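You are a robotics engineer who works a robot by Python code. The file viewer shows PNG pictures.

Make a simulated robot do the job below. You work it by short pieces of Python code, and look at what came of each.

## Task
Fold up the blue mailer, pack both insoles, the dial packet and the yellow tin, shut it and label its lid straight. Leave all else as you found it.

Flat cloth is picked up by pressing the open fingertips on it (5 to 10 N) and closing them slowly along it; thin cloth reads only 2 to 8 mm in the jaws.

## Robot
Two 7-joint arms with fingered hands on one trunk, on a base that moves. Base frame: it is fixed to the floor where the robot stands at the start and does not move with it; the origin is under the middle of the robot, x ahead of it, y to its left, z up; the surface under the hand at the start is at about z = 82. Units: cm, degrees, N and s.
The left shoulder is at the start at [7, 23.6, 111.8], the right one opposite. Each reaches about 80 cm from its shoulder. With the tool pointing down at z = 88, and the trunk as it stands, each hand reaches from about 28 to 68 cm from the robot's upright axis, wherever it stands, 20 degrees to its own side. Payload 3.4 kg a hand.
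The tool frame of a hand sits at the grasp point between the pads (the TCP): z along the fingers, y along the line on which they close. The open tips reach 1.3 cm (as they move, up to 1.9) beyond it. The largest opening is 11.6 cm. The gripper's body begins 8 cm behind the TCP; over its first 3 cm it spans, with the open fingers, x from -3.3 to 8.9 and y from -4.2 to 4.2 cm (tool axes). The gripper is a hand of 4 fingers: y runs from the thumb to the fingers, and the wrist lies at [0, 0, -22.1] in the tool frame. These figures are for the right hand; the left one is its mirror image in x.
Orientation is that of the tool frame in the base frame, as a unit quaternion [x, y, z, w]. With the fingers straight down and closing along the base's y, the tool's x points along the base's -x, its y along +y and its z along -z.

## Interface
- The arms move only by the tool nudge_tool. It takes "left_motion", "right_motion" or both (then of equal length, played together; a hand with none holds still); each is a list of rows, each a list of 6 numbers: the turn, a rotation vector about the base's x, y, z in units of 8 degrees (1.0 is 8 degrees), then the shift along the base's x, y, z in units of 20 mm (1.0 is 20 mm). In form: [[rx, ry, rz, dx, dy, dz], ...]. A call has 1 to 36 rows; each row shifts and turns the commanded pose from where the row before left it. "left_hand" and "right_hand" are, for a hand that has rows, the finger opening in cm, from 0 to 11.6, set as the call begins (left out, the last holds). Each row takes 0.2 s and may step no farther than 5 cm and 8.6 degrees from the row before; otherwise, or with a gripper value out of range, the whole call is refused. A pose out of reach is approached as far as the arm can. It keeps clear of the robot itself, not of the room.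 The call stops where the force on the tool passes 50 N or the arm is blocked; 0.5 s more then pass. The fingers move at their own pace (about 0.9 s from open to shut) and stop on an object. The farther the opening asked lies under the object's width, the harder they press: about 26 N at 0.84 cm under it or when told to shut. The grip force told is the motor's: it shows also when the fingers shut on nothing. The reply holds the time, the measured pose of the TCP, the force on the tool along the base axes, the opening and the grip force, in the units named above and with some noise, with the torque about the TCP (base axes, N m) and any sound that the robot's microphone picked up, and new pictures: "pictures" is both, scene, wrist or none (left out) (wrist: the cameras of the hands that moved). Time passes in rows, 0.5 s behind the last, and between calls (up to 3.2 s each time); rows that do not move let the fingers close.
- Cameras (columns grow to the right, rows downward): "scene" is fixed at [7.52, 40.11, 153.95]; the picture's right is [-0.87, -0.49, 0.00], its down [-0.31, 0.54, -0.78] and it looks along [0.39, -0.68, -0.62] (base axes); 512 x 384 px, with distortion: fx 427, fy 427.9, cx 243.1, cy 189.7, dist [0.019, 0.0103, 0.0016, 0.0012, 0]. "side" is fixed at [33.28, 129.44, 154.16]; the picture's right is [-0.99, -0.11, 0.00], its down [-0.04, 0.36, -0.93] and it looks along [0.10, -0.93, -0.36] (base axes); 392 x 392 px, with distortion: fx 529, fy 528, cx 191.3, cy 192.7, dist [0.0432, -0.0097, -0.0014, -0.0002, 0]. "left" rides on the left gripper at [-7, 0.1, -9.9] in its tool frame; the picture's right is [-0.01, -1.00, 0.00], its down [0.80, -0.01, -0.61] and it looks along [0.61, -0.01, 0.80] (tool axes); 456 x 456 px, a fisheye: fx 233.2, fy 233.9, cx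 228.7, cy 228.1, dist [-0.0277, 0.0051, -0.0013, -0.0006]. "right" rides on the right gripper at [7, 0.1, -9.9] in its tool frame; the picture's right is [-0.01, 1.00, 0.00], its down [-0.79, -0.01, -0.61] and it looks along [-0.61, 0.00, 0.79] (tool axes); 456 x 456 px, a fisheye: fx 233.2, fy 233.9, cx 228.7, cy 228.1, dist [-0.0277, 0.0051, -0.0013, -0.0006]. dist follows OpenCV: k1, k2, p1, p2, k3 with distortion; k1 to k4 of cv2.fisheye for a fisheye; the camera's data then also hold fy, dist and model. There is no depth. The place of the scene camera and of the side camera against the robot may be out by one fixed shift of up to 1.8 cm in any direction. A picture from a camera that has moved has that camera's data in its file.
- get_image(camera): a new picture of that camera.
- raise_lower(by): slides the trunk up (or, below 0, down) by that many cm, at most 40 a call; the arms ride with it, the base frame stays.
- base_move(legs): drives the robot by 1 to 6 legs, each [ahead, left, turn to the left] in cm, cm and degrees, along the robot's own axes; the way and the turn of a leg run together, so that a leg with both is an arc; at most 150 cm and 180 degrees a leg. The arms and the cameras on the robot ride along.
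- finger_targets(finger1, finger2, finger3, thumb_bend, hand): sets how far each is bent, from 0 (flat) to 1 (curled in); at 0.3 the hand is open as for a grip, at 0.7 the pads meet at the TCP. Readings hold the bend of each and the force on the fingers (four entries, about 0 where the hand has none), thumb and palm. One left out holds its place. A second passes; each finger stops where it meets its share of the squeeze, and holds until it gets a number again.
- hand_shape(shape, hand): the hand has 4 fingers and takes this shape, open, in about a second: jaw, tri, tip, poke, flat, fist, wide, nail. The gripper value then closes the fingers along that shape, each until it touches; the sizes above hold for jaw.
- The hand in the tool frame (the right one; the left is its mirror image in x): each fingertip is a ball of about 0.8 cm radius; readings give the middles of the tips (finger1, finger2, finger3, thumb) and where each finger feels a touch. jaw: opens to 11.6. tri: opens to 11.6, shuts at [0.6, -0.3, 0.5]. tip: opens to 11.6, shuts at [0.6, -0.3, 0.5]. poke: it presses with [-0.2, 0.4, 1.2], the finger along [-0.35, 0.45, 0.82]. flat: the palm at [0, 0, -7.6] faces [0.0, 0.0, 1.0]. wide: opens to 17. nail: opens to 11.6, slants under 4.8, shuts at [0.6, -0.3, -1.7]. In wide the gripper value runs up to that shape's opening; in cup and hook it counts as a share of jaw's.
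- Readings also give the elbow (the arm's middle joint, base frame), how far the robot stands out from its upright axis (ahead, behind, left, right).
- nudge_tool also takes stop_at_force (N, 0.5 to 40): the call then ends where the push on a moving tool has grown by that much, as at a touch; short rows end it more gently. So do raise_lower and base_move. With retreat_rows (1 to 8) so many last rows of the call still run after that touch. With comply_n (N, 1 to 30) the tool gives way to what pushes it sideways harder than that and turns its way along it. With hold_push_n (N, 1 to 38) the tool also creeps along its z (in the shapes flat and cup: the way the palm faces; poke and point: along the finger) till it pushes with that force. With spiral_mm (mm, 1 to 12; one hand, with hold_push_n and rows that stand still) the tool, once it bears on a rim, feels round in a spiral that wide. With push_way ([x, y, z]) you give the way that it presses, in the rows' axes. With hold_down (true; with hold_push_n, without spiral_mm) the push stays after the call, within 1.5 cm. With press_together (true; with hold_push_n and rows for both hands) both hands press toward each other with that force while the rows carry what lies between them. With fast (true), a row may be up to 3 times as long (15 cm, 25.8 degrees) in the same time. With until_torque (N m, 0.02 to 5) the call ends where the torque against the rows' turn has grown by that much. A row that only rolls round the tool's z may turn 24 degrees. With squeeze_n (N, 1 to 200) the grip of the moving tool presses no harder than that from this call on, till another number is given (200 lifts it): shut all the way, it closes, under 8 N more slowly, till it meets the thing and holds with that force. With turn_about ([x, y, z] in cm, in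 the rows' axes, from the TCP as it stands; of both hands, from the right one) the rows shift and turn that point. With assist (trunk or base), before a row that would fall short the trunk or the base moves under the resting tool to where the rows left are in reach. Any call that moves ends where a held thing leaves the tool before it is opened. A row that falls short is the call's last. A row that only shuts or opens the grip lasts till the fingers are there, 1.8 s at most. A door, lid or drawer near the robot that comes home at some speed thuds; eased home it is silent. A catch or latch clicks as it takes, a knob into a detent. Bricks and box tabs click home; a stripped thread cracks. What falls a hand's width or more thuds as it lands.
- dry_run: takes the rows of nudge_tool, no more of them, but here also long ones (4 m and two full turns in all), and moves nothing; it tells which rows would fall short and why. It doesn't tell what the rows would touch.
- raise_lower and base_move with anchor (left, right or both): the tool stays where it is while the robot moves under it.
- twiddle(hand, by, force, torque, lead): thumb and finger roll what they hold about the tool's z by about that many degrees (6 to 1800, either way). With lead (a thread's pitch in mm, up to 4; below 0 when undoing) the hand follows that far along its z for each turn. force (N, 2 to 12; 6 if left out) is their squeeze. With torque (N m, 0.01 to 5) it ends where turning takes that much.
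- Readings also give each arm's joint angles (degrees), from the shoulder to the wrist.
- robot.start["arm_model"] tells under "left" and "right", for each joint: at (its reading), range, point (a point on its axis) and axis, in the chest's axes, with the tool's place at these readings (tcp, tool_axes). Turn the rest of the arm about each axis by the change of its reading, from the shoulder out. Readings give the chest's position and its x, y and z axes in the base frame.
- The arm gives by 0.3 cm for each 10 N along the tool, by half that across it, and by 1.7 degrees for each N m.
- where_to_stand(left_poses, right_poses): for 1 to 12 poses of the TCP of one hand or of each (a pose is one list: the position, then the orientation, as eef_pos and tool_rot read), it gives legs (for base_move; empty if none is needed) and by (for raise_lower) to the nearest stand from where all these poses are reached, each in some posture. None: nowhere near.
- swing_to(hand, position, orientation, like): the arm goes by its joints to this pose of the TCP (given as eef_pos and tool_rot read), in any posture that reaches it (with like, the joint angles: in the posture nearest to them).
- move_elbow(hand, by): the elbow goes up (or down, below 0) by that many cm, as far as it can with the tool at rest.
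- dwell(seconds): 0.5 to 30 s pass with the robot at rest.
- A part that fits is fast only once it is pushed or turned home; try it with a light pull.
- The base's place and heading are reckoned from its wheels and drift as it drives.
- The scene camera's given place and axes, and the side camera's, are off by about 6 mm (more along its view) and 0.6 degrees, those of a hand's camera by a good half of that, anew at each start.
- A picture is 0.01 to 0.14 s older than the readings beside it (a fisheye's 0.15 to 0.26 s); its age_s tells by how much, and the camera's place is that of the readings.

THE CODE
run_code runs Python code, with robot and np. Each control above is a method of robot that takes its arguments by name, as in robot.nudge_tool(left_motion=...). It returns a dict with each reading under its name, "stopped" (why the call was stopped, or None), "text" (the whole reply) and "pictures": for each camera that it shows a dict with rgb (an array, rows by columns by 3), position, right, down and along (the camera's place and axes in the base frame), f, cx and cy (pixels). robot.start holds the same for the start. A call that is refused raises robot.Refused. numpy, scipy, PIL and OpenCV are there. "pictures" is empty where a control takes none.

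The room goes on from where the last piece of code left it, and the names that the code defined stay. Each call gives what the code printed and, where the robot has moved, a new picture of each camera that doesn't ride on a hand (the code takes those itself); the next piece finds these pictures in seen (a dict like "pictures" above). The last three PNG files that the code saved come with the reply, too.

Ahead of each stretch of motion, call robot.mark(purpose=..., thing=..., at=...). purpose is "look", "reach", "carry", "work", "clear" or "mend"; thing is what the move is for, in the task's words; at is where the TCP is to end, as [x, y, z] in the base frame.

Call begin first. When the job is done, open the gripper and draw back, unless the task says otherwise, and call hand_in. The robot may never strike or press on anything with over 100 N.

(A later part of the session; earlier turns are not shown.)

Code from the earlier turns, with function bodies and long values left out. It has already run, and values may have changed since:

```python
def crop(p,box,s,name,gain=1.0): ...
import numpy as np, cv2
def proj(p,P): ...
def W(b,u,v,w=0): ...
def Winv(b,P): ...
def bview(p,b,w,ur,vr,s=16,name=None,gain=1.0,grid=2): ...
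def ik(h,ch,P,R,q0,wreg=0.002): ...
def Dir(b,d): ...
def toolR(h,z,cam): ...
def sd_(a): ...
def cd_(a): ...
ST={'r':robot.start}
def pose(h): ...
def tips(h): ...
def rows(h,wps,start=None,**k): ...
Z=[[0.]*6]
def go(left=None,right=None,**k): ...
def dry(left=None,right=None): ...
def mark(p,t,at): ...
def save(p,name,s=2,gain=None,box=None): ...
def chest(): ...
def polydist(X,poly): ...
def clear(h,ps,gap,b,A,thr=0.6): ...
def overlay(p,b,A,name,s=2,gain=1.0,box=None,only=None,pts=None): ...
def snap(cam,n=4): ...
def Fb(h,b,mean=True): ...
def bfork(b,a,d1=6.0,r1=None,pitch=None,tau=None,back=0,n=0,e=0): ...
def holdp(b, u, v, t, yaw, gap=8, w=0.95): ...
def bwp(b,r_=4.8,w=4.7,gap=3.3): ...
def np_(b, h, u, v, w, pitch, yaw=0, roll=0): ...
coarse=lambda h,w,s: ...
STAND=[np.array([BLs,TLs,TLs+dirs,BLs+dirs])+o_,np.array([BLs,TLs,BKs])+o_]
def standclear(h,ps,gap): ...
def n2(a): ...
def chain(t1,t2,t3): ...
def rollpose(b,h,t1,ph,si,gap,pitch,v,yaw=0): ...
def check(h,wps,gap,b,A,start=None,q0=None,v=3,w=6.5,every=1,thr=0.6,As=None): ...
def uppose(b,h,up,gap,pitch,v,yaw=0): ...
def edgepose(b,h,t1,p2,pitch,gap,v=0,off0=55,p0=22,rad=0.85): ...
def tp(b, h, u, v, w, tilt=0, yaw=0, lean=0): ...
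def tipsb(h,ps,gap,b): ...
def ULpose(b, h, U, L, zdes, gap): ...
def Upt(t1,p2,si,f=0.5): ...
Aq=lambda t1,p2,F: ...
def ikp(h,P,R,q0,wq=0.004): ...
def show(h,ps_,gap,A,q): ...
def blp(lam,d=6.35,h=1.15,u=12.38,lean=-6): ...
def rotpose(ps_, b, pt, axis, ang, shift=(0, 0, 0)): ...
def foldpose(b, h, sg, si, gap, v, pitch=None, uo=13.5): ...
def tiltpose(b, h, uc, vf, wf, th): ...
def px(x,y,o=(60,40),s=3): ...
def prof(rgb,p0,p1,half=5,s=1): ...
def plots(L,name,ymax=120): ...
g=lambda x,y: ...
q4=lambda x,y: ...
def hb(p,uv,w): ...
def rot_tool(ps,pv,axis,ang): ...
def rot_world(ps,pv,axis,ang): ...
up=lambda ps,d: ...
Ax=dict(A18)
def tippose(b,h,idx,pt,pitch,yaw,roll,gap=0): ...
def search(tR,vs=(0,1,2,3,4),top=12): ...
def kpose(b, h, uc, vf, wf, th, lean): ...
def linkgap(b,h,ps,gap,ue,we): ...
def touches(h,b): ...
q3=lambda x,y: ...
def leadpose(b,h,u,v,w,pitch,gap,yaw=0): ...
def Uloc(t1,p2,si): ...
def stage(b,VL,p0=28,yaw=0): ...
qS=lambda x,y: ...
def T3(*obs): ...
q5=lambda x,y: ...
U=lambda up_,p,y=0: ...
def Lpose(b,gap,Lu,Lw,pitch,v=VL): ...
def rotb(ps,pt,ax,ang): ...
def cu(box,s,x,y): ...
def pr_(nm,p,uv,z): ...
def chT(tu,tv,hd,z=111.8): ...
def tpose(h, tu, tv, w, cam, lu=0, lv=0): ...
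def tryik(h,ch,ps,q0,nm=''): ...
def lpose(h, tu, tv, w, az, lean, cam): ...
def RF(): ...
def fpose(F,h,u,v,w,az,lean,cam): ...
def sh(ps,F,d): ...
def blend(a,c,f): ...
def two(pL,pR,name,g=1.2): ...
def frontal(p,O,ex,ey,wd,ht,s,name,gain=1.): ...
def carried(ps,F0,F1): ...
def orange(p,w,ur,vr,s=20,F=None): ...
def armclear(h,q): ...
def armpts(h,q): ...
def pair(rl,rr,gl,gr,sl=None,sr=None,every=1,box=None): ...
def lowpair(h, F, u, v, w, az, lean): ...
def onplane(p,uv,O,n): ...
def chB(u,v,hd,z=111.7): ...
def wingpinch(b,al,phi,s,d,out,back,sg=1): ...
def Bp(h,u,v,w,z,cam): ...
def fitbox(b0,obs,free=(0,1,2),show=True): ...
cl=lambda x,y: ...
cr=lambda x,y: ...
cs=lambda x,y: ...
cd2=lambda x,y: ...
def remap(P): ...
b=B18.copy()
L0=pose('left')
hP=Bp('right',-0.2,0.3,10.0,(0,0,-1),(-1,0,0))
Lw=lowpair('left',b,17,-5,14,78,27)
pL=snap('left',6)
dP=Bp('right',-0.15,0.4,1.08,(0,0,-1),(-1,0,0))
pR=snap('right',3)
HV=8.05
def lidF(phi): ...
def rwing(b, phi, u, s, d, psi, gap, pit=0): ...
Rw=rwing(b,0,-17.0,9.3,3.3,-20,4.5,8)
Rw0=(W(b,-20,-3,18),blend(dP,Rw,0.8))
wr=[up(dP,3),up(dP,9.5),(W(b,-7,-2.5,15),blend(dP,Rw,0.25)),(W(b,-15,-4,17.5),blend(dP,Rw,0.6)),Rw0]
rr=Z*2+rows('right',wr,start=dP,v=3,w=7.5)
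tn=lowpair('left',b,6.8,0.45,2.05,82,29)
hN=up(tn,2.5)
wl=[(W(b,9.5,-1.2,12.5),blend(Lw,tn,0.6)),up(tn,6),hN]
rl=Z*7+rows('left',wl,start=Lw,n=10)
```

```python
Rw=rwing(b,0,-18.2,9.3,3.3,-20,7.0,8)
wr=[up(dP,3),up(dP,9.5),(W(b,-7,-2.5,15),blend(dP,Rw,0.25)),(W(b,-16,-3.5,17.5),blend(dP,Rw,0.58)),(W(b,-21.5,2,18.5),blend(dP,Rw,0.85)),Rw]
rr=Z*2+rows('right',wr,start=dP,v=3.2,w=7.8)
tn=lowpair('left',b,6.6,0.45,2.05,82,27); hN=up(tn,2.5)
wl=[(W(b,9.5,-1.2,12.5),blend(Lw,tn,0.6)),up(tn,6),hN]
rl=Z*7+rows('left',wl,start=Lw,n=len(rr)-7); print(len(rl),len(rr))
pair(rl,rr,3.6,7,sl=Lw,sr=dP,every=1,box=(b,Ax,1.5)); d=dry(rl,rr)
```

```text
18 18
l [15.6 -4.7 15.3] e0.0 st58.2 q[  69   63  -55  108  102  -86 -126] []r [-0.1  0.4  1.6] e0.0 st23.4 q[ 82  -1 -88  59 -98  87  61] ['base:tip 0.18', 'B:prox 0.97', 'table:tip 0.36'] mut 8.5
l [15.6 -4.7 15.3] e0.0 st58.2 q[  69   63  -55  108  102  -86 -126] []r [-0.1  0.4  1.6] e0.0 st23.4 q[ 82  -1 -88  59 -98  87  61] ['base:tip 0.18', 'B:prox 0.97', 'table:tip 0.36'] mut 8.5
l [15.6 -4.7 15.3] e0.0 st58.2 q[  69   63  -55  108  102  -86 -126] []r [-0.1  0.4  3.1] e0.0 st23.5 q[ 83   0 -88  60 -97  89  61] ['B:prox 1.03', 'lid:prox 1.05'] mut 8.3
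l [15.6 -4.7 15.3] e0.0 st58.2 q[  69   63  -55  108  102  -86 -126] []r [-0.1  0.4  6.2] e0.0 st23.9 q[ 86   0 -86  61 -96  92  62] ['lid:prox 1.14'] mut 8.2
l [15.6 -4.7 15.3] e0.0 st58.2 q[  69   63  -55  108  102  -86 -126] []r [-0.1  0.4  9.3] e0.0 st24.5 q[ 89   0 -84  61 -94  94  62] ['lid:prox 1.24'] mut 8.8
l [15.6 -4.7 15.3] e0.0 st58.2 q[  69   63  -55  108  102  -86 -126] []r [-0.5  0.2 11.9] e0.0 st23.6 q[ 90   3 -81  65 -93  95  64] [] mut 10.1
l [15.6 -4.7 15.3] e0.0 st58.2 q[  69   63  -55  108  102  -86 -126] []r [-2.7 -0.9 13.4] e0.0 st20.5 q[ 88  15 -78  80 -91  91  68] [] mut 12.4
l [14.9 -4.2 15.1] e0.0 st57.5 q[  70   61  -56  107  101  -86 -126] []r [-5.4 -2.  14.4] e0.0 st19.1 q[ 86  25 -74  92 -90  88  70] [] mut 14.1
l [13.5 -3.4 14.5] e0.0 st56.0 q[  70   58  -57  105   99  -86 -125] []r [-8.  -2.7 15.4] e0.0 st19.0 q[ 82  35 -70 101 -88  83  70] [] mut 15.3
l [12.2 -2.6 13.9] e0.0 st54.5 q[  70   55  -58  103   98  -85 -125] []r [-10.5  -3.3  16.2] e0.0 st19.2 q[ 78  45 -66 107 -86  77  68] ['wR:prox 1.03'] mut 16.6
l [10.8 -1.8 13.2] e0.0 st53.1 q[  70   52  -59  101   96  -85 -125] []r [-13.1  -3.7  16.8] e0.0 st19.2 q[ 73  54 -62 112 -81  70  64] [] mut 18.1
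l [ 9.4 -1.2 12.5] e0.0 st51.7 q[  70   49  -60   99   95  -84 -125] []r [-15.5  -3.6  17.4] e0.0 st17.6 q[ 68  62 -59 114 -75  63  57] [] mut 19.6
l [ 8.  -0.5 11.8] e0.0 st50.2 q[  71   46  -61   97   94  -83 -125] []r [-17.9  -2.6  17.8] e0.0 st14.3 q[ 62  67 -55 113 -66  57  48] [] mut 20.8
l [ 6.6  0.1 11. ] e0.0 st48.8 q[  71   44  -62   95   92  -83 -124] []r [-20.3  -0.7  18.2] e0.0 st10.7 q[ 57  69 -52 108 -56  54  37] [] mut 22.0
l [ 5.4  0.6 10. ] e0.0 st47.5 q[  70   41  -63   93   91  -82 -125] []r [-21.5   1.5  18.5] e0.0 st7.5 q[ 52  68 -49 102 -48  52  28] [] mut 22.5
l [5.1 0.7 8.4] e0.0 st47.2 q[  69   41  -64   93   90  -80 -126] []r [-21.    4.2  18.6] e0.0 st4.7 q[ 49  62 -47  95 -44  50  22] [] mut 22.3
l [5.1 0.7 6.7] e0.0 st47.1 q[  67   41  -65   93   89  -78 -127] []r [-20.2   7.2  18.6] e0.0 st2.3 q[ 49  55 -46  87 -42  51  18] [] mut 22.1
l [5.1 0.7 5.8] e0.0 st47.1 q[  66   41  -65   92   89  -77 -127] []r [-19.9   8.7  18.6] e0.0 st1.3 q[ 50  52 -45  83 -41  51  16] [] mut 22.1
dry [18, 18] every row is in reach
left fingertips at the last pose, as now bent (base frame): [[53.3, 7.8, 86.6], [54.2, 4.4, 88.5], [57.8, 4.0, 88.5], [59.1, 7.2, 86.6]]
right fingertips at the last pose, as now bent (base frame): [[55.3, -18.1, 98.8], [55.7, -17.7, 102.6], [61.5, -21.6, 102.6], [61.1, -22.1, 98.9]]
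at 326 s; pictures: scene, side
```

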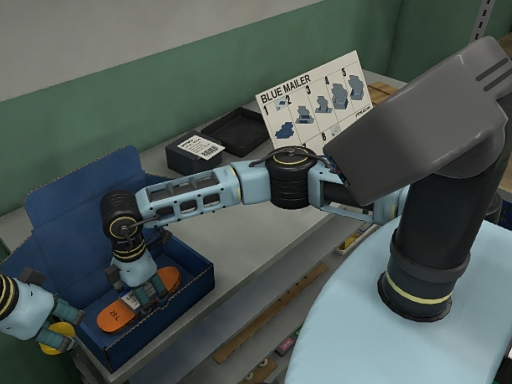

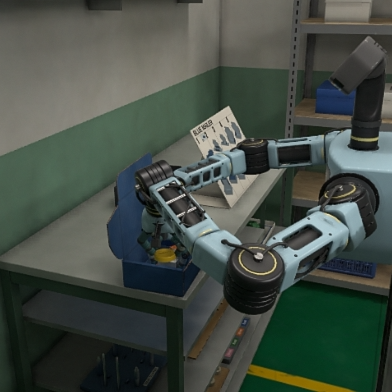

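```python
Rw=rwing(b,0,-17.0,9.3,3.3,-30,4.5,12); Rw0=(W(b,-19.5,0,18),blend(dP,Rw,0.93))
wr=[up(dP,3),up(dP,9.5),(W(b,-6.5,-3.5,15),blend(dP,Rw,0.27)),(W(b,-15,-4.5,17.3),blend(dP,Rw,0.65)),Rw0]
rr=Z*2+rows('right',wr,start=dP,v=3.2,w=7.8); rl=Z*6+rows('left',wl,start=Lw,n=len(rr)-6)
pair(rl,rr,3.6,7,sl=Lw,sr=dP,every=2,box=(b,Ax,1.5)); print(standclear('right',Rw,4.5),len(rr))
mark('carry','yellow tin',hN[0])
r=go(rl,rr,right_hand=7.0)
pL=snap('left',6); pR=snap('right',6); pS=snap('scene',6); pD=snap('side',6)
print(Winv(b,tips('left')).round(2))
two(pL,pR,'a.png',1.5); bview(pL,b,1.05,(-12,14),(-9,9),40,'b.png',1.3,1); print(Winv(b,pL['position']))
```

```text
l [15.6 -4.7 15.3] e0.0 st58.2 q[  69   63  -55  108  102  -86 -126] []r [-0.1  0.4  1.6] e0.0 st23.4 q[ 82  -1 -88  59 -98  87  61] ['base:tip 0.18', 'B:prox 0.97', 'table:tip 0.36'] mut 8.5
l [15.6 -4.7 15.3] e0.0 st58.2 q[  69   63  -55  108  102  -86 -126] []r [-0.1  0.4  3.2] e0.0 st23.5 q[ 83   0 -88  60 -97  89  61] ['B:prox 1.03', 'lid:prox 1.05'] mut 8.3
l [15.6 -4.7 15.3] e0.0 st58.2 q[  69   63  -55  108  102  -86 -126] []r [-0.1  0.4  9.5] e0.0 st24.5 q[ 89   0 -84  61 -94  95  62] ['lid:prox 1.25'] mut 8.8
l [14.8 -4.2 15. ] e0.0 st57.4 q[  70   61  -56  107  101  -86 -125] []r [-2.7 -1.4 13.5] e0.0 st20.3 q[ 88  16 -78  83 -92  90  71] [] mut 11.4
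l [11.8 -2.4 13.7] e0.0 st54.1 q[  70   54  -58  102   97  -85 -125] []r [-7.5 -3.8 15.4] e0.0 st19.3 q[ 82  37 -71 106 -91  81  77] [] mut 13.1
l [ 8.7 -0.9 12.1] e0.0 st50.9 q[  71   48  -61   98   94  -84 -125] []r [-11.9  -4.6  16.6] e0.0 st20.8 q[ 73  55 -64 119 -88  66  75] [] mut 15.2
l [ 5.7  0.4 10.4] e0.0 st47.8 q[  71   42  -63   94   91  -82 -125] []r [-15.8  -4.2  17.5] e0.0 st18.5 q[ 63  71 -59 124 -78  46  64] [] mut 16.6
l [5.1 0.7 6.8] e0.0 st47.1 q[  67   41  -65   93   89  -78 -127] []r [-18.8  -1.1  17.9] e0.0 st13.4 q[ 51  77 -55 119 -56  31  42] [] mut 20.1
l [5.1 0.7 5.8] e0.0 st47.1 q[  66   41  -65   92   89  -77 -127] []r [-19.5   0.   18. ] e0.0 st12.0 q[ 47  76 -52 117 -49  29  34] [] mut 20.8
(6.9, 'wrist') 16
t 331.2 stopped: None
  | left joints allow a turn about the tool's z of: [40.0, -300.0]
  | right joints allow a turn about the tool's z of: [150.0, -220.0]
  | stops so far: 1
  left P [56.2, 5.97, 88.0] F [0.4, -0.4, -0.9] T [0.03, 0.01, -0.01] gap 3.6 grip 4.2 ff [5.5, 0.0, 0.0, 0.0, 5.6, 0.1] q [66.0, 41.9, -65.0, 93.9, 88.5, -77.2, -126.9]
    left_touch [[-2.04, 2.53, 0.52], None, None, [-1.93, -2.19, 0.53]]
  right P [49.72, -17.72, 100.26] F [-0.4, -0.3, 0.0] T [0.03, -0.03, 0.0] gap 7.01 grip 0.0 ff [0.1, 0.1, 0.0, 0.0, 0.0, 0.0] q [47.1, 76.6, -52.2, 118.3, -51.1, 27.9, 36.1]
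[[ 6.21 -2.48  4.54]
 [ 3.13 -0.84  6.47]
 [ 3.6   2.69  6.49]
 [ 6.97  3.26  4.63]]
[15.07180373 -0.74411434 11.22207044]
at 331 s; pictures: scene, side, a.png, b.png
```

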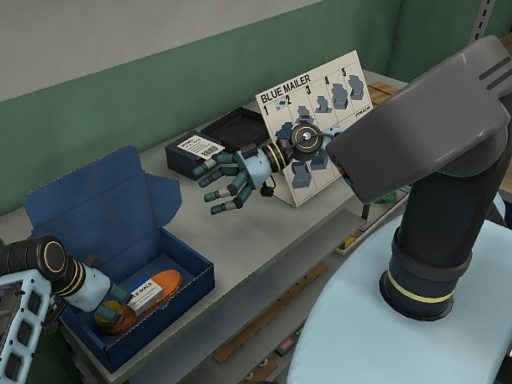

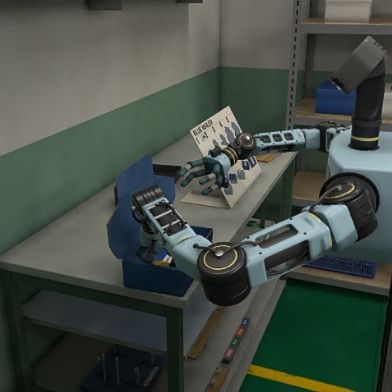

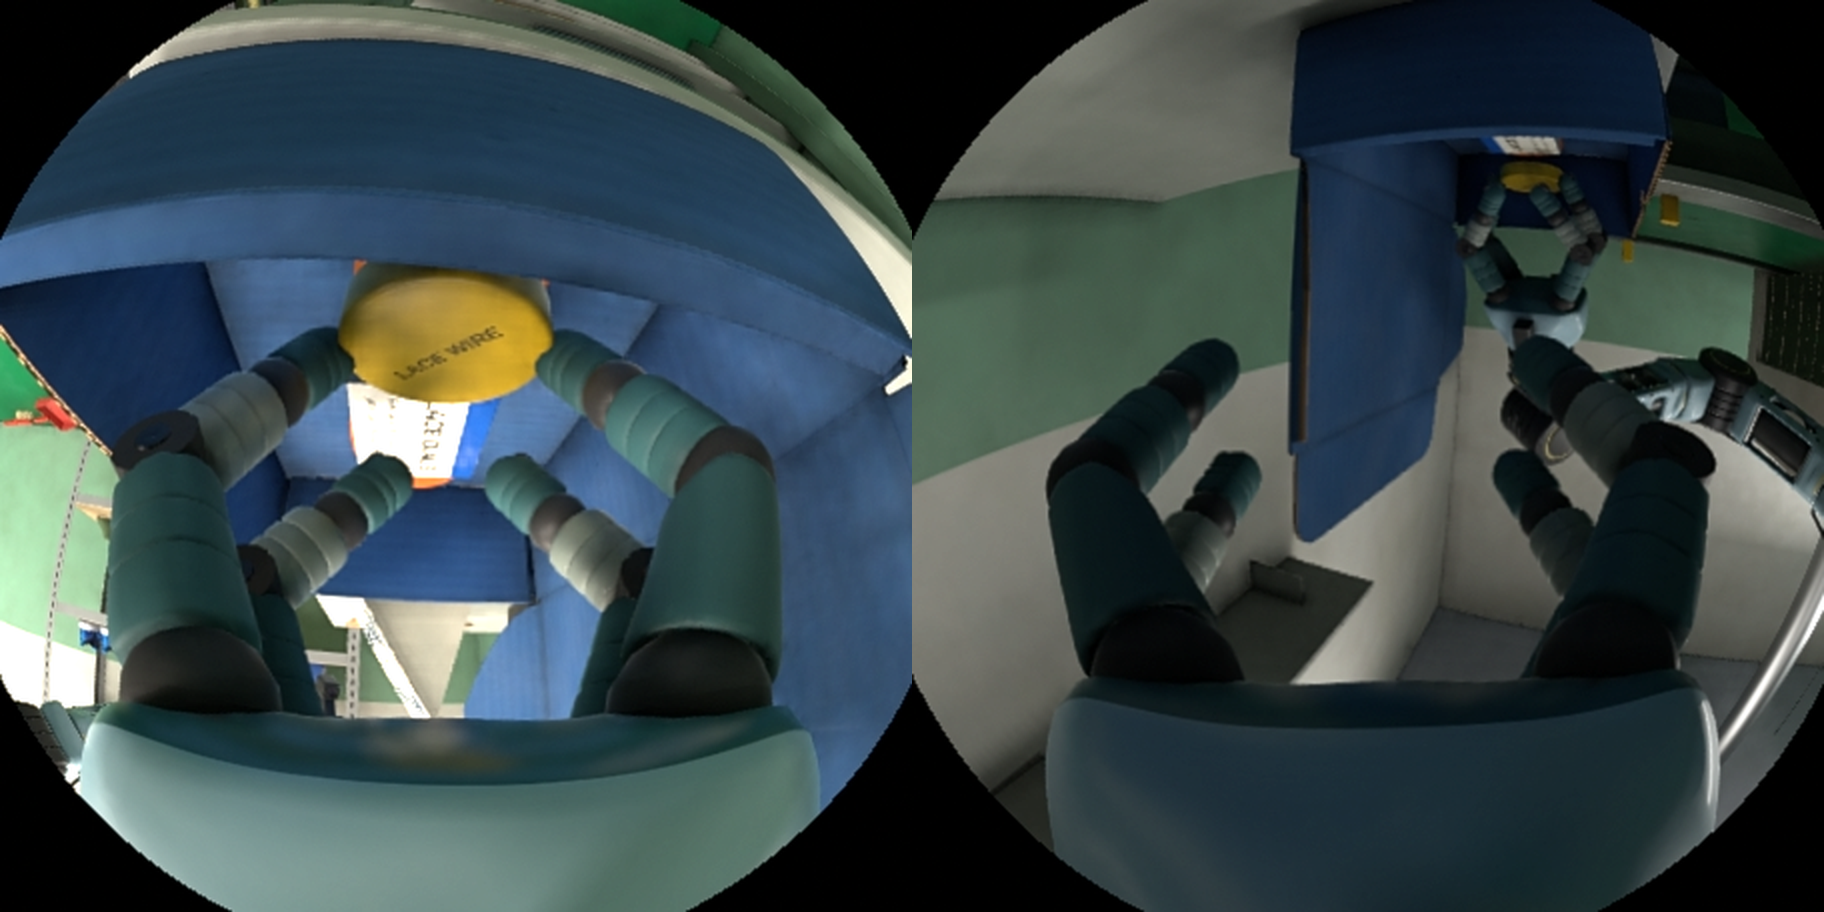

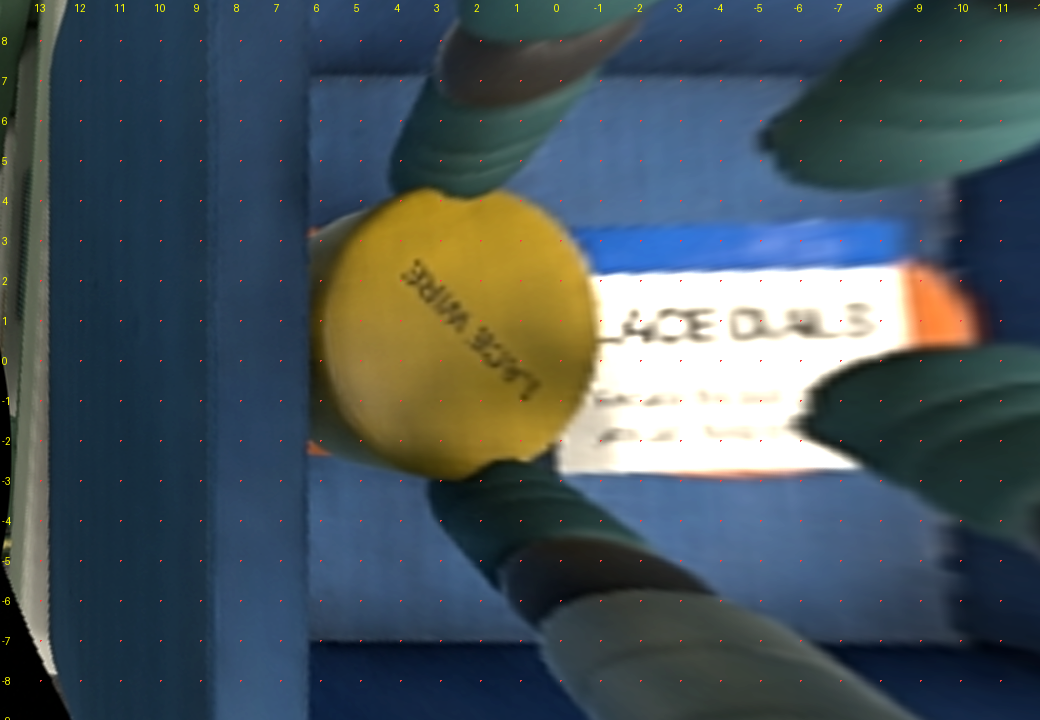

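```python
pL_t,pR_t=pL,pR
tn=lowpair('left',b,6.15,0.45,2.02,82,27); print(clear('left',tn,4.5,b,Ax,1.2))
mark('carry','yellow tin',tn[0])
r=go(rows('left',[tn],start=hN,n=4),None)
print(Winv(b,tips('left')).round(2))
pL=snap('left',3); pR=snap('right',8); two(pL,pR,'a.png',1.3); crop(pR,(170,0,400,285),4.5,'b.png',2.0); overlay(pR,b,Ax,'c.png',4.5,2.0,(170,0,400,285))
```

```text
['base:tip 1.12', 'sL:prox 1.16', 'iL:prox 1.16']
t 332.6 stopped: None
  | left joints allow a turn about the tool's z of: [40.0, -300.0]
  | stops so far: 1
  left P [56.09, 5.52, 85.69] F [1.4, 0.1, 4.7] T [0.06, -0.04, -0.04] gap 3.56 grip 7.9 ff [6.8, 0.0, 0.0, 0.0, 7.7, 0.0] q [63.9, 41.1, -66.0, 93.0, 86.7, -74.9, -127.7]
    left_touch [[-2.02, 2.4, 0.45], None, None, [-1.89, -2.32, 0.49]]
  right P [49.68, -17.72, 100.25] F [-1.5, 0.1, 0.7] T [0.02, 0.0, -0.03] gap 7.01 grip 0.1 ff [0.1, 0.0, 0.1, 0.0, 0.0, 0.0] q [47.0, 76.6, -52.2, 118.3, -51.2, 27.9, 36.1]
[[ 5.75 -2.48  2.21]
 [ 2.58 -0.83  4.15]
 [ 3.    2.49  4.19]
 [ 6.51  3.22  2.23]]
at 333 s; pictures: scene, side, a.png, b.png, c.png
```

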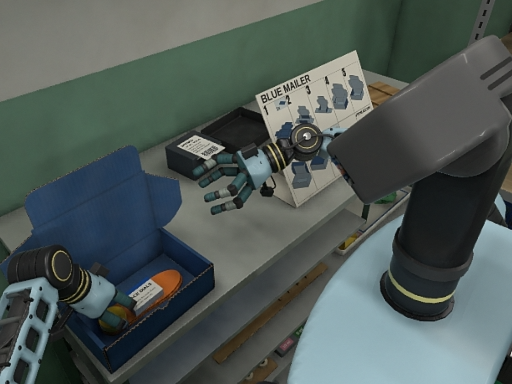

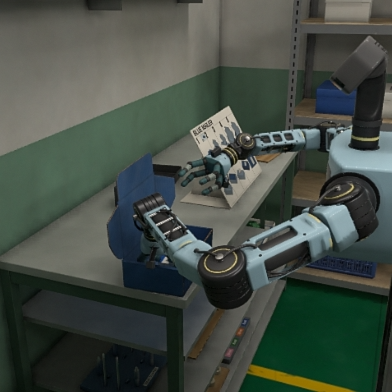

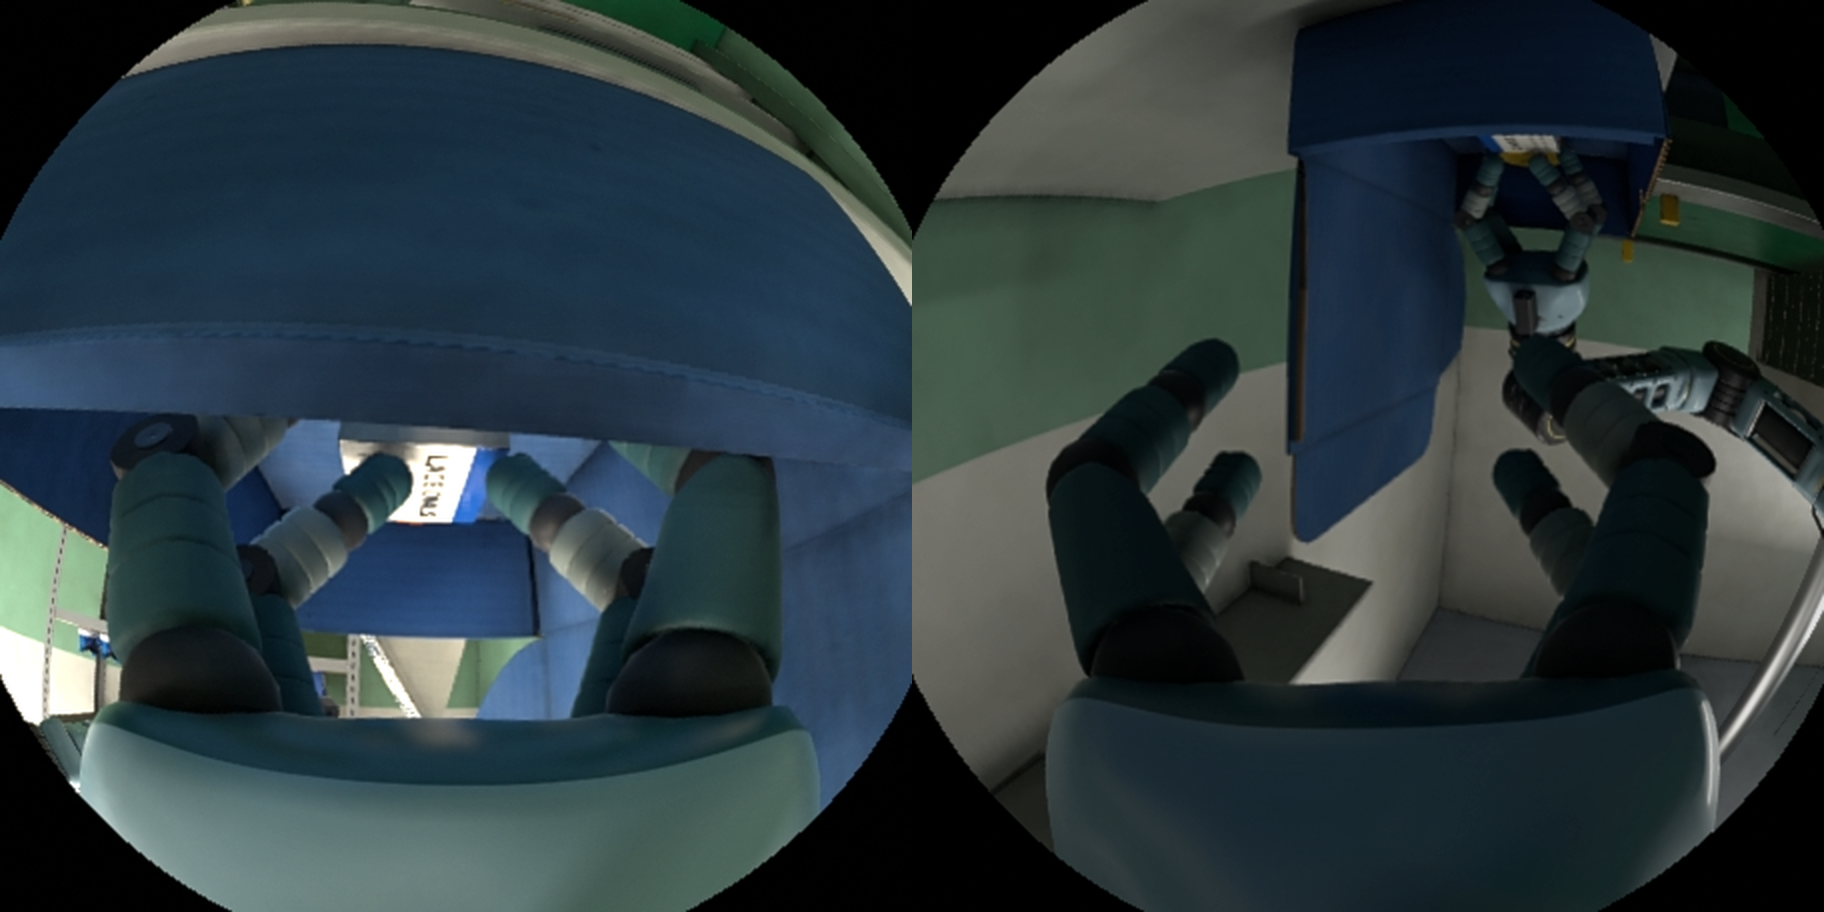

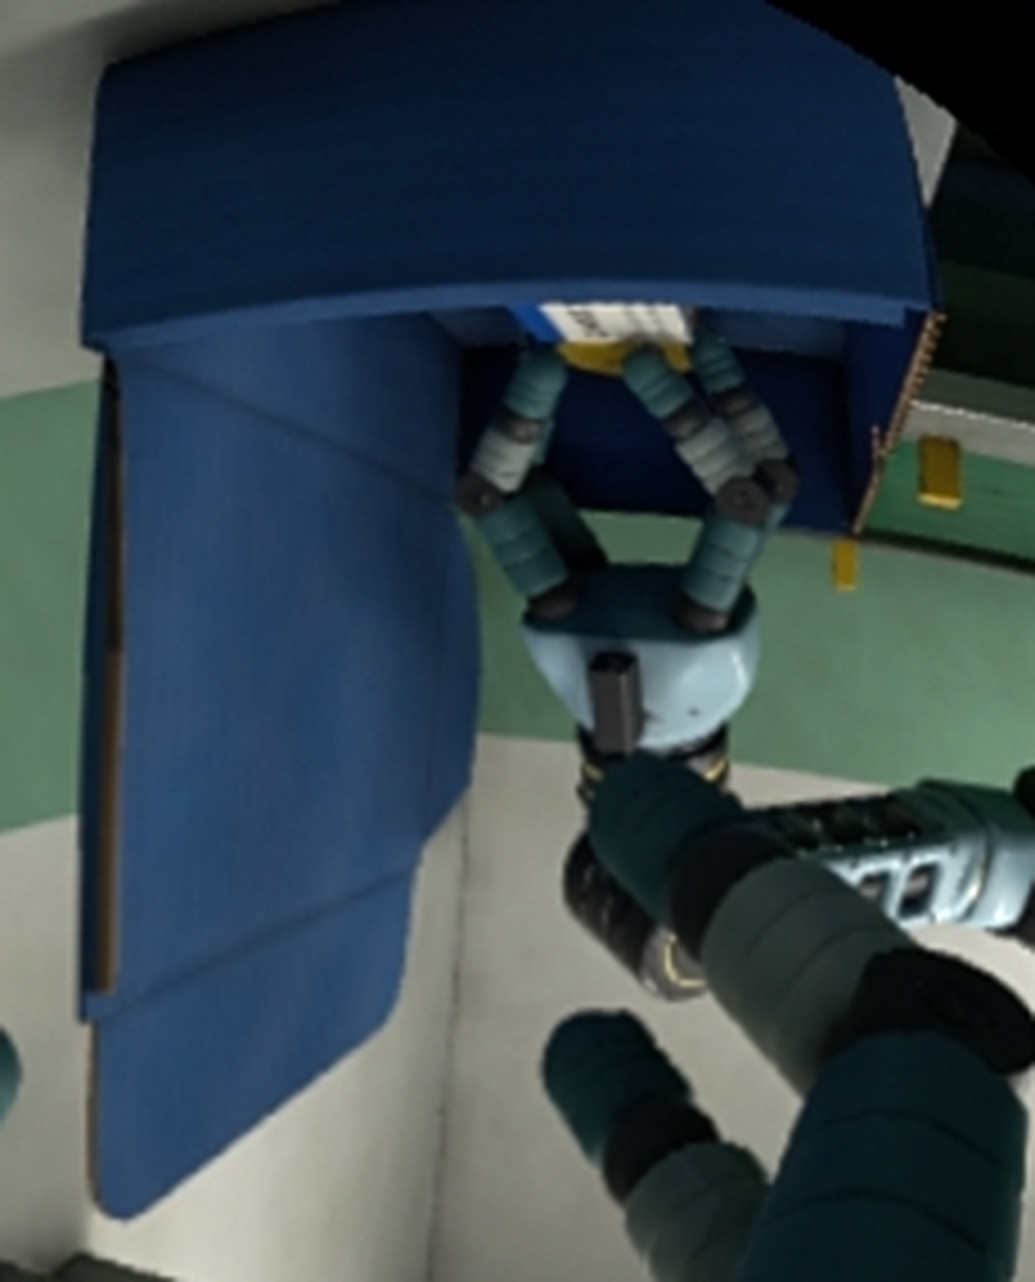

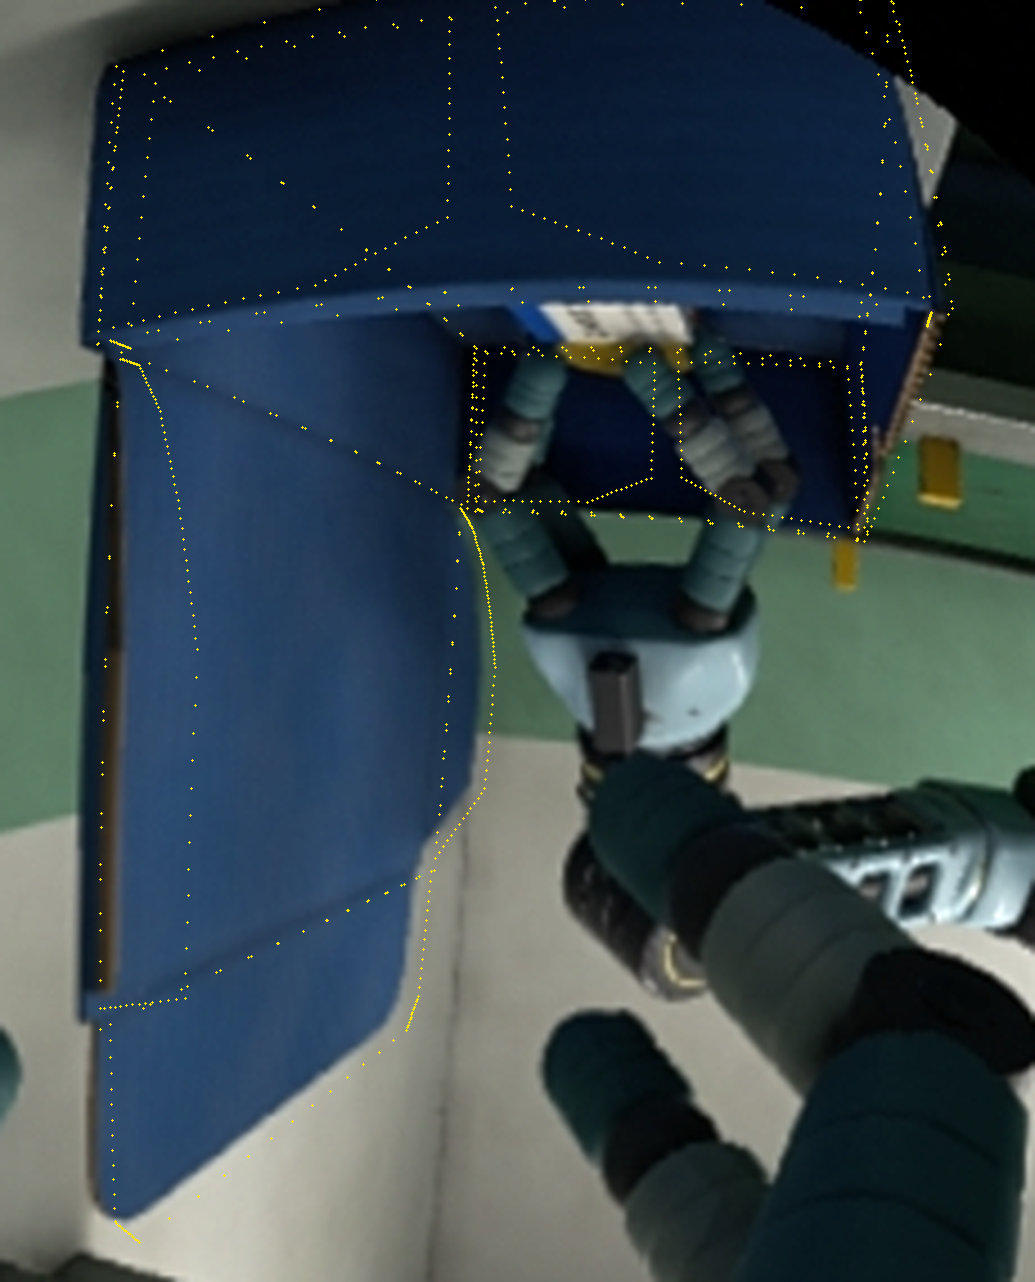

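```python
print(Winv(b,pR['position']))
print('tips proj',proj(pR,tips('right')).round(1)*2+[912,0]); print('tips proj L',proj(pL,tips('left')).round(1)*2)
pS=snap('scene',8); pD=snap('side',8)
Ax['wR']=44
overlay(pS,b,Ax,'a.png',4.5,1.25,(0,135,230,384)); overlay(pL_t,b,Ax,'b.png',2.4,1.2)
for psi,pit in [(-30,12),(-20,12),(-20,22),(-15,25),(-10,30),(-25,20)]:
    ps=rwing(b,0,-16.7,9.3,2.1,psi,4.5,pit); q,e1,e2,el=ik('right',chest(),*ps,np.array(ST['r']['right_joint angles'])); Xa,ra=armpts('right',q)
    print(psi,pit,standclear('right',ps,4.5),(np.min([polydist(Xa,pl_) for pl_ in STAND],0)-ra).min().round(1),clear('right',ps,4.5,b,Ax,1.5),q.round(0))
```

```text
[-29.83099933  -5.37060832  14.44872152]
tips proj [[1544.6  368.6]
 [1521.8  479.6]
 [1239.4  480.2]
 [1212.8  374.8]]
tips proj L [[327.6 352.2]
 [388.2 483.2]
 [509.6 485.4]
 [570.6 353.4]]
-30 12 (6.4, 'wrist') 6.9 ['wR:dist 0.28'] [ 53.  58. -53.  96. -51.  33.  31.]
-20 12 (3.5, 'wrist') 4.0 ['wR:dist 0.35'] [ 55.  51. -51.  84. -46.  49.  22.]
-20 22 (5.5, 'wrist') 6.0 ['wR:dist 0.06'] [ 64.  51. -58.  85. -55.  52.  33.]
-15 25 (5.2, 'wrist') 5.7 ['wR:dist -0.09'] [ 68.  48. -59.  78. -55.  59.  31.]
-10 30 (5.8, 'wrist') 6.2 ['wR:tip -0.32'] [ 73.  43. -62.  72. -57.  67.  29.]
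-25 20 (6.4, 'wrist') 6.9 ['wR:dist 0.11'] [ 62.  55. -58.  90. -57.  44.  37.]
at 333 s; pictures: a.png, b.png
```

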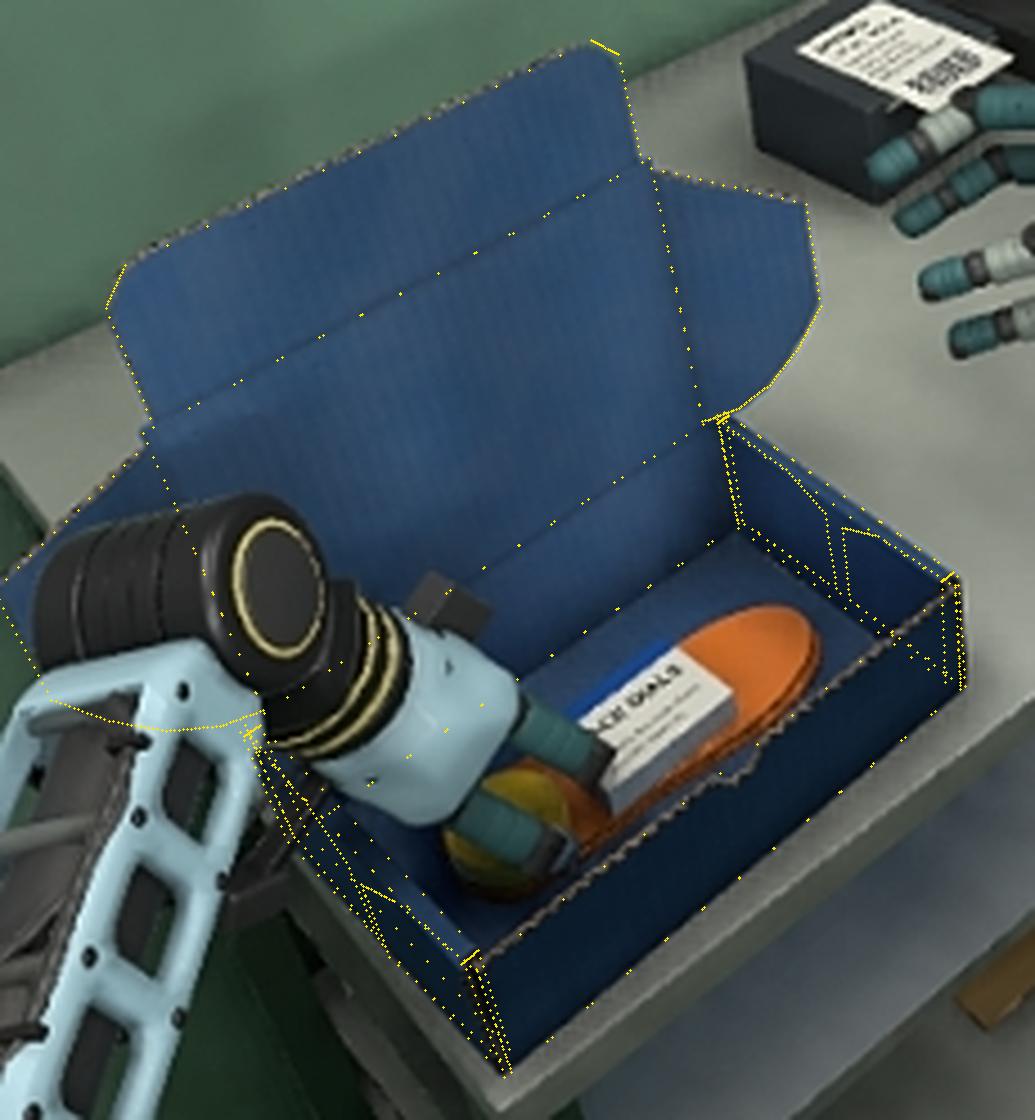

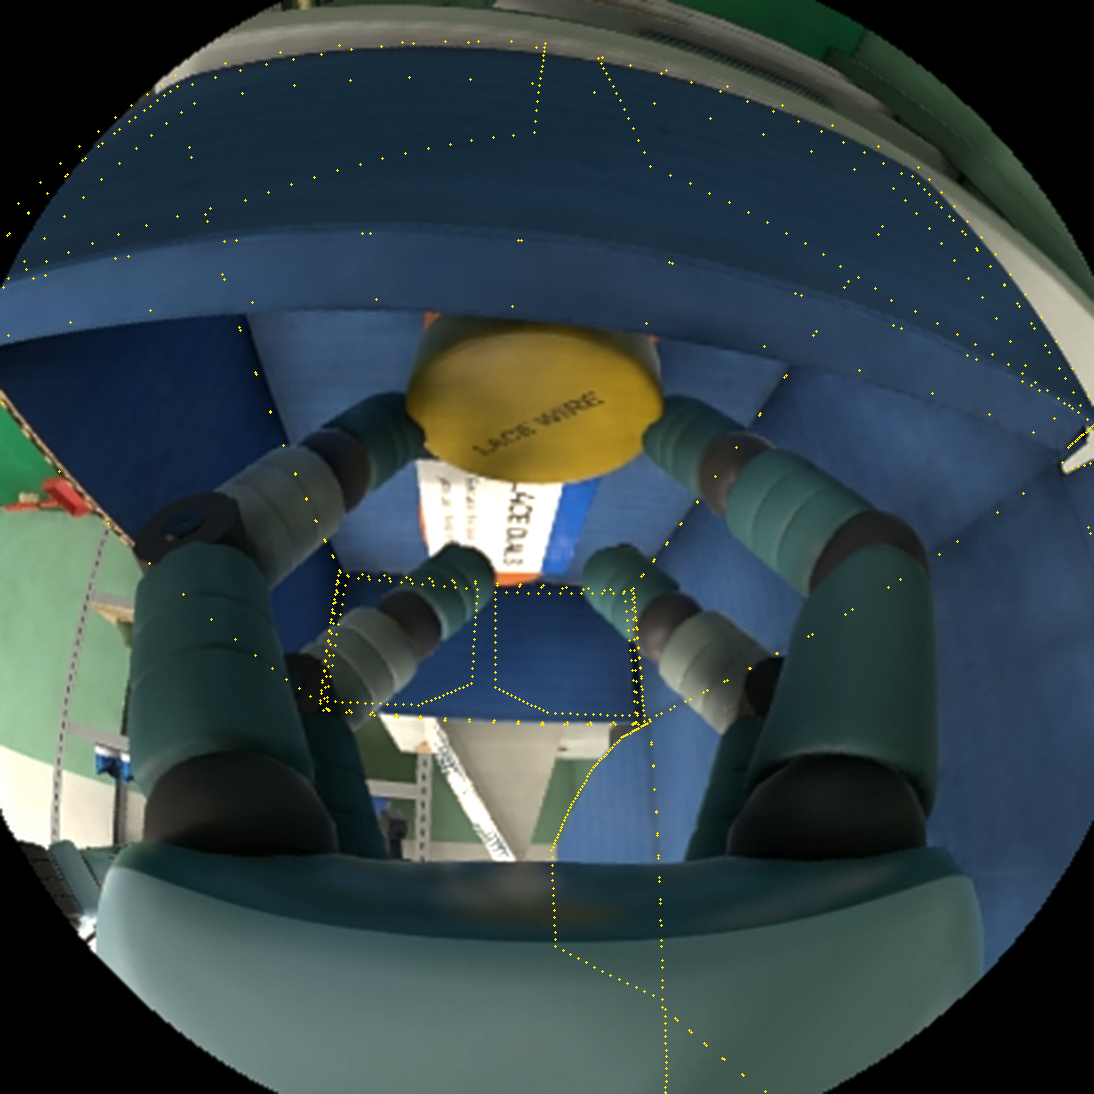

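```python
HV=8.22; S_P,D_P,BK=11.3,4.05,-3
def AA(phi,wl,wr,fl=0): A_=dict(Ax); A_.update(lid=phi+2,wL=wl,wR=wr,flap=fl); return A_
pin=wingpinch(b,0,-2,S_P,D_P,4,BK); hW=wingpinch(b,0,-2,S_P+5.3,D_P,-6,BK)
wl=[up(tn,3.5),up(tn,9),(W(b,10.5,1.5,20),blend(tn,hW,0.5)),(W(b,14.8,4.5,25.3),blend(tn,hW,0.9)),hW]
rl=Z*2+rows('left',wl,start=tn)
Rw=rwing(b,-2,-16.9,9.3,1.9,-25,4.5,18)
wr=[(W(b,-20.3,5,18.7),blend(Rw0,Rw,0.6)),Rw]
rr=Z*(len(rl)-6)+rows('right',wr,start=Rw0,n=6)
pair(rl,rr,6.3,4.5,sl=tn,sr=Rw0,every=1,box=(b,Ax,1.2))
print('--- pinch'); print(clear('left',pin,3,b,Ax,1.2))
def Lroll(al,phi): return wingpinch(b,al,phi,S_P,D_P,np.interp(al,[0,92],[4,22])+np.interp(phi,[0,47],[0,5]),BK)
def Rpush(al,phi):
    rad=np.interp(al,[44,92],[5.0,5.0]); u=-11.5-rad*cd_(al)-0.85*sd_(al); d=rad*sd_(al)-0.85*cd_(al)
    return rwing(b,phi,u,9.6,d,np.interp(al,[44,92],[-25,-15])+np.interp(phi,[0,47],[0,30]),4.5,np.interp(al,[44,92],[18,10])-np.interp(phi,[0,47],[0,8]))
q={h:np.array(ST['r'][h+'_joint angles']) for h in ('left','right')}
for al,ar,phi in [(0,44,-2),(30,60,-2),(60,76,-2),(92,92,-2),(92,92,15),(92,92,30),(92,92,40),(92,92,47),(92,92,52)]:
    s=''
    for h,ps,g in (('left',Lroll(al,phi),0.2),('right',Rpush(ar,phi),4.5)):
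        q[h],e1,e2,el=ik(h,chest(),*ps,q[h]); s+='%s %s e%.1f %s st%.1f | '%(Winv(b,ps[0]).round(1),q[h].round(0).astype(int),e1,clear(h,ps,g,b,AA(phi,al,ar),0.7),standclear(h,ps,g)[0])
    print(al,phi,s)
```

```text
l [4.7 0.7 3.3] e0.0 st46.4 q[  64   40  -66   91   87  -75 -129] ['base:tip 1.12', 'B:prox 0.98', 'lid:prox 0.97', 'sL:prox 1.15', 'iL:prox 1.15']r [-19.5   0.   18. ] e0.0 st12.0 q[ 47  75 -52 116 -51  29  35] [] mut 21.2
l [4.7 0.7 3.3] e0.0 st46.4 q[  64   40  -66   91   87  -75 -129] ['base:tip 1.12', 'B:prox 0.98', 'lid:prox 0.97', 'sL:prox 1.15', 'iL:prox 1.15']r [-19.5   0.   18. ] e0.0 st12.0 q[ 47  75 -52 116 -51  29  35] [] mut 21.2
l [4.7 0.7 4.7] e0.0 st46.4 q[  65   40  -66   91   88  -76 -128] ['lid:prox 1.01']r [-19.5   0.   18. ] e0.0 st12.0 q[ 47  75 -52 116 -51  29  35] [] mut 20.9
l [4.7 0.7 7.6] e0.0 st46.5 q[  68   40  -64   92   89  -79 -126] ['lid:prox 1.11']r [-19.5   0.   18. ] e0.0 st12.0 q[ 47  75 -52 116 -51  29  35] [] mut 20.3
l [ 4.7  0.7 10.4] e0.0 st46.7 q[  71   40  -63   92   91  -82 -125] []r [-19.5   0.   18. ] e0.0 st12.0 q[ 47  75 -52 116 -51  29  35] [] mut 19.5
l [ 4.8  0.7 13.2] e0.0 st47.0 q[  74   39  -62   92   92  -86 -124] []r [-19.5   0.   18. ] e0.0 st12.0 q[ 47  75 -52 116 -51  29  35] [] mut 18.8
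l [ 6.2  0.8 15.6] e0.0 st48.6 q[  78   38  -62   90   92  -91 -124] []r [-19.5   0.   18. ] e0.0 st12.0 q[ 47  75 -52 116 -51  29  35] [] mut 19.7
l [ 8.2  1.  17.6] e0.0 st50.8 q[  82   38  -62   88   93  -96 -126] ['lid:prox 1.16']r [-19.5   0.   18. ] e0.0 st12.0 q[ 47  75 -52 116 -51  29  35] [] mut 21.5
l [10.2  1.4 19.6] e0.0 st52.9 q[  85   38  -63   85   93 -100 -129] ['flap:prox 0.86']r [-19.9   0.9  18.2] e0.0 st11.0 q[ 48  74 -52 114 -51  31  35] [] mut 23.9
l [11.9  2.  21.8] e0.0 st54.8 q[  89   37  -63   81   92 -105 -132] ['flap:prox 0.39']r [-20.4   2.9  18.5] e0.0 st9.2 q[ 51  70 -52 107 -51  36  35] [] mut 26.3
l [13.5  2.8 24. ] e0.0 st56.3 q[  93   35  -64   76   90 -109 -136] ['flap:prox 0.54']r [-20.3   4.9  18.7] e0.0 st7.5 q[ 54  65 -53 101 -52  40  35] [] mut 28.2
l [14.9  4.7 25.3] e0.0 st56.9 q[  97   31  -67   67   87 -111 -143] ['flap:tip 1.04']r [-19.7   6.9  18.7] e0.0 st6.2 q[ 57  60 -54  95 -53  43  36] ['wR:tip 0.51'] mut 29.2
l [15.4  7.4 24.9] e0.0 st56.9 q[  99   26  -69   56   84 -110 -150] []r [-18.7   8.7  18.6] e0.0 st5.5 q[ 59  55 -55  90 -55  45  36] ['wR:dist 0.82'] mut 28.7
l [15.6  8.8 24.4] e0.0 st56.9 q[  99   23  -70   50   82 -109 -153] []r [-18.1   9.5  18.6] e0.0 st5.4 q[ 60  53 -56  87 -55  46  36] ['wR:dist 0.84'] mut 28.2
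--- pinch
['flap:dbox -0.05']
0 -2 [15.6  8.7 19.1] [  97   14  -73   33   83 -110 -161] e0.0 ['flap:dbox -0.05', 'wL:tip -0.04'] st56.4 | [-16.9   8.6  18.9] [ 61  54 -58  91 -56  43  38] e0.0 ['wR:dist -0.54'] st7.0 | 
30 -2 [15.1  6.7 19.2] [  94   19  -70   41   87 -113 -127] e0.0 ['wL:tip -0.05'] st56.6 | [-15.8   7.6  18.9] [ 59  53 -55  91 -52  44  33] e0.0 ['wR:tip -0.69'] st6.9 | 
60 -2 [13.6  5.2 19.2] [  90   27  -65   55   93 -110  -90] e0.0 ['wL:tip -0.05'] st54.9 | [-14.5   6.9  19. ] [ 56  51 -53  90 -49  46  28] e0.0 ['wR:tip -0.73'] st6.9 | 
92 -2 [11.5  4.6 19.2] [ 84  36 -61  73  95 -99 -51] e0.0 ['wL:tip -0.07'] st53.8 | [-13.1   6.5  19. ] [ 55  48 -52  87 -46  48  24] e0.0 ['wR:tip -0.59'] st7.1 | 
92 15 [11.5  1.2 17.6] [ 74  53 -58 104  89 -82 -45] e0.0 ['wL:tip -0.08'] st54.0 | [-12.7   3.3  18. ] [ 47  45 -45  87 -42  56   0] e0.0 ['lid:tip 0.40', 'wR:tip -0.42'] st6.3 | 
92 30 [11.6 -1.2 15.5] [ 65  67 -58 123  78 -63 -42] e0.0 ['wL:tip -0.09'] st54.2 | [-12.3   0.8  16.4] [ 46  43 -43  84 -43  66 -18] e0.0 ['lid:tip 0.10', 'wR:tip -0.26'] st6.2 | 
92 40 [11.6 -2.4 13.7] [ 58  75 -60 132  65 -48 -38] e0.0 ['wL:tip -0.09'] st54.3 | [-12.   -0.7  14.9] [ 46  41 -44  83 -46  71 -28] e0.0 ['lid:tip 0.01', 'wR:tip -0.16'] st6.6 | 
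92 47 [11.6 -3.1 12.4] [ 52  79 -61 136  50 -39 -32] e0.0 ['wL:tip -0.10'] st54.2 | [-11.8  -1.5  13.8] [ 47  41 -45  82 -48  74 -34] e0.0 ['lid:tip -0.09', 'wR:tip -0.09'] st7.1 | 
92 52 [11.6 -3.5 11.4] [ 47  81 -62 138  35 -34 -24] e0.0 ['wL:tip -0.10'] st54.2 | [-11.8  -2.1  12.9] [ 45  42 -44  85 -50  72 -39] e0.0 ['lid:tip -0.09', 'wR:tip -0.09'] st7.2 |
at 333 s; pictures: none, as the robot has not moved
```

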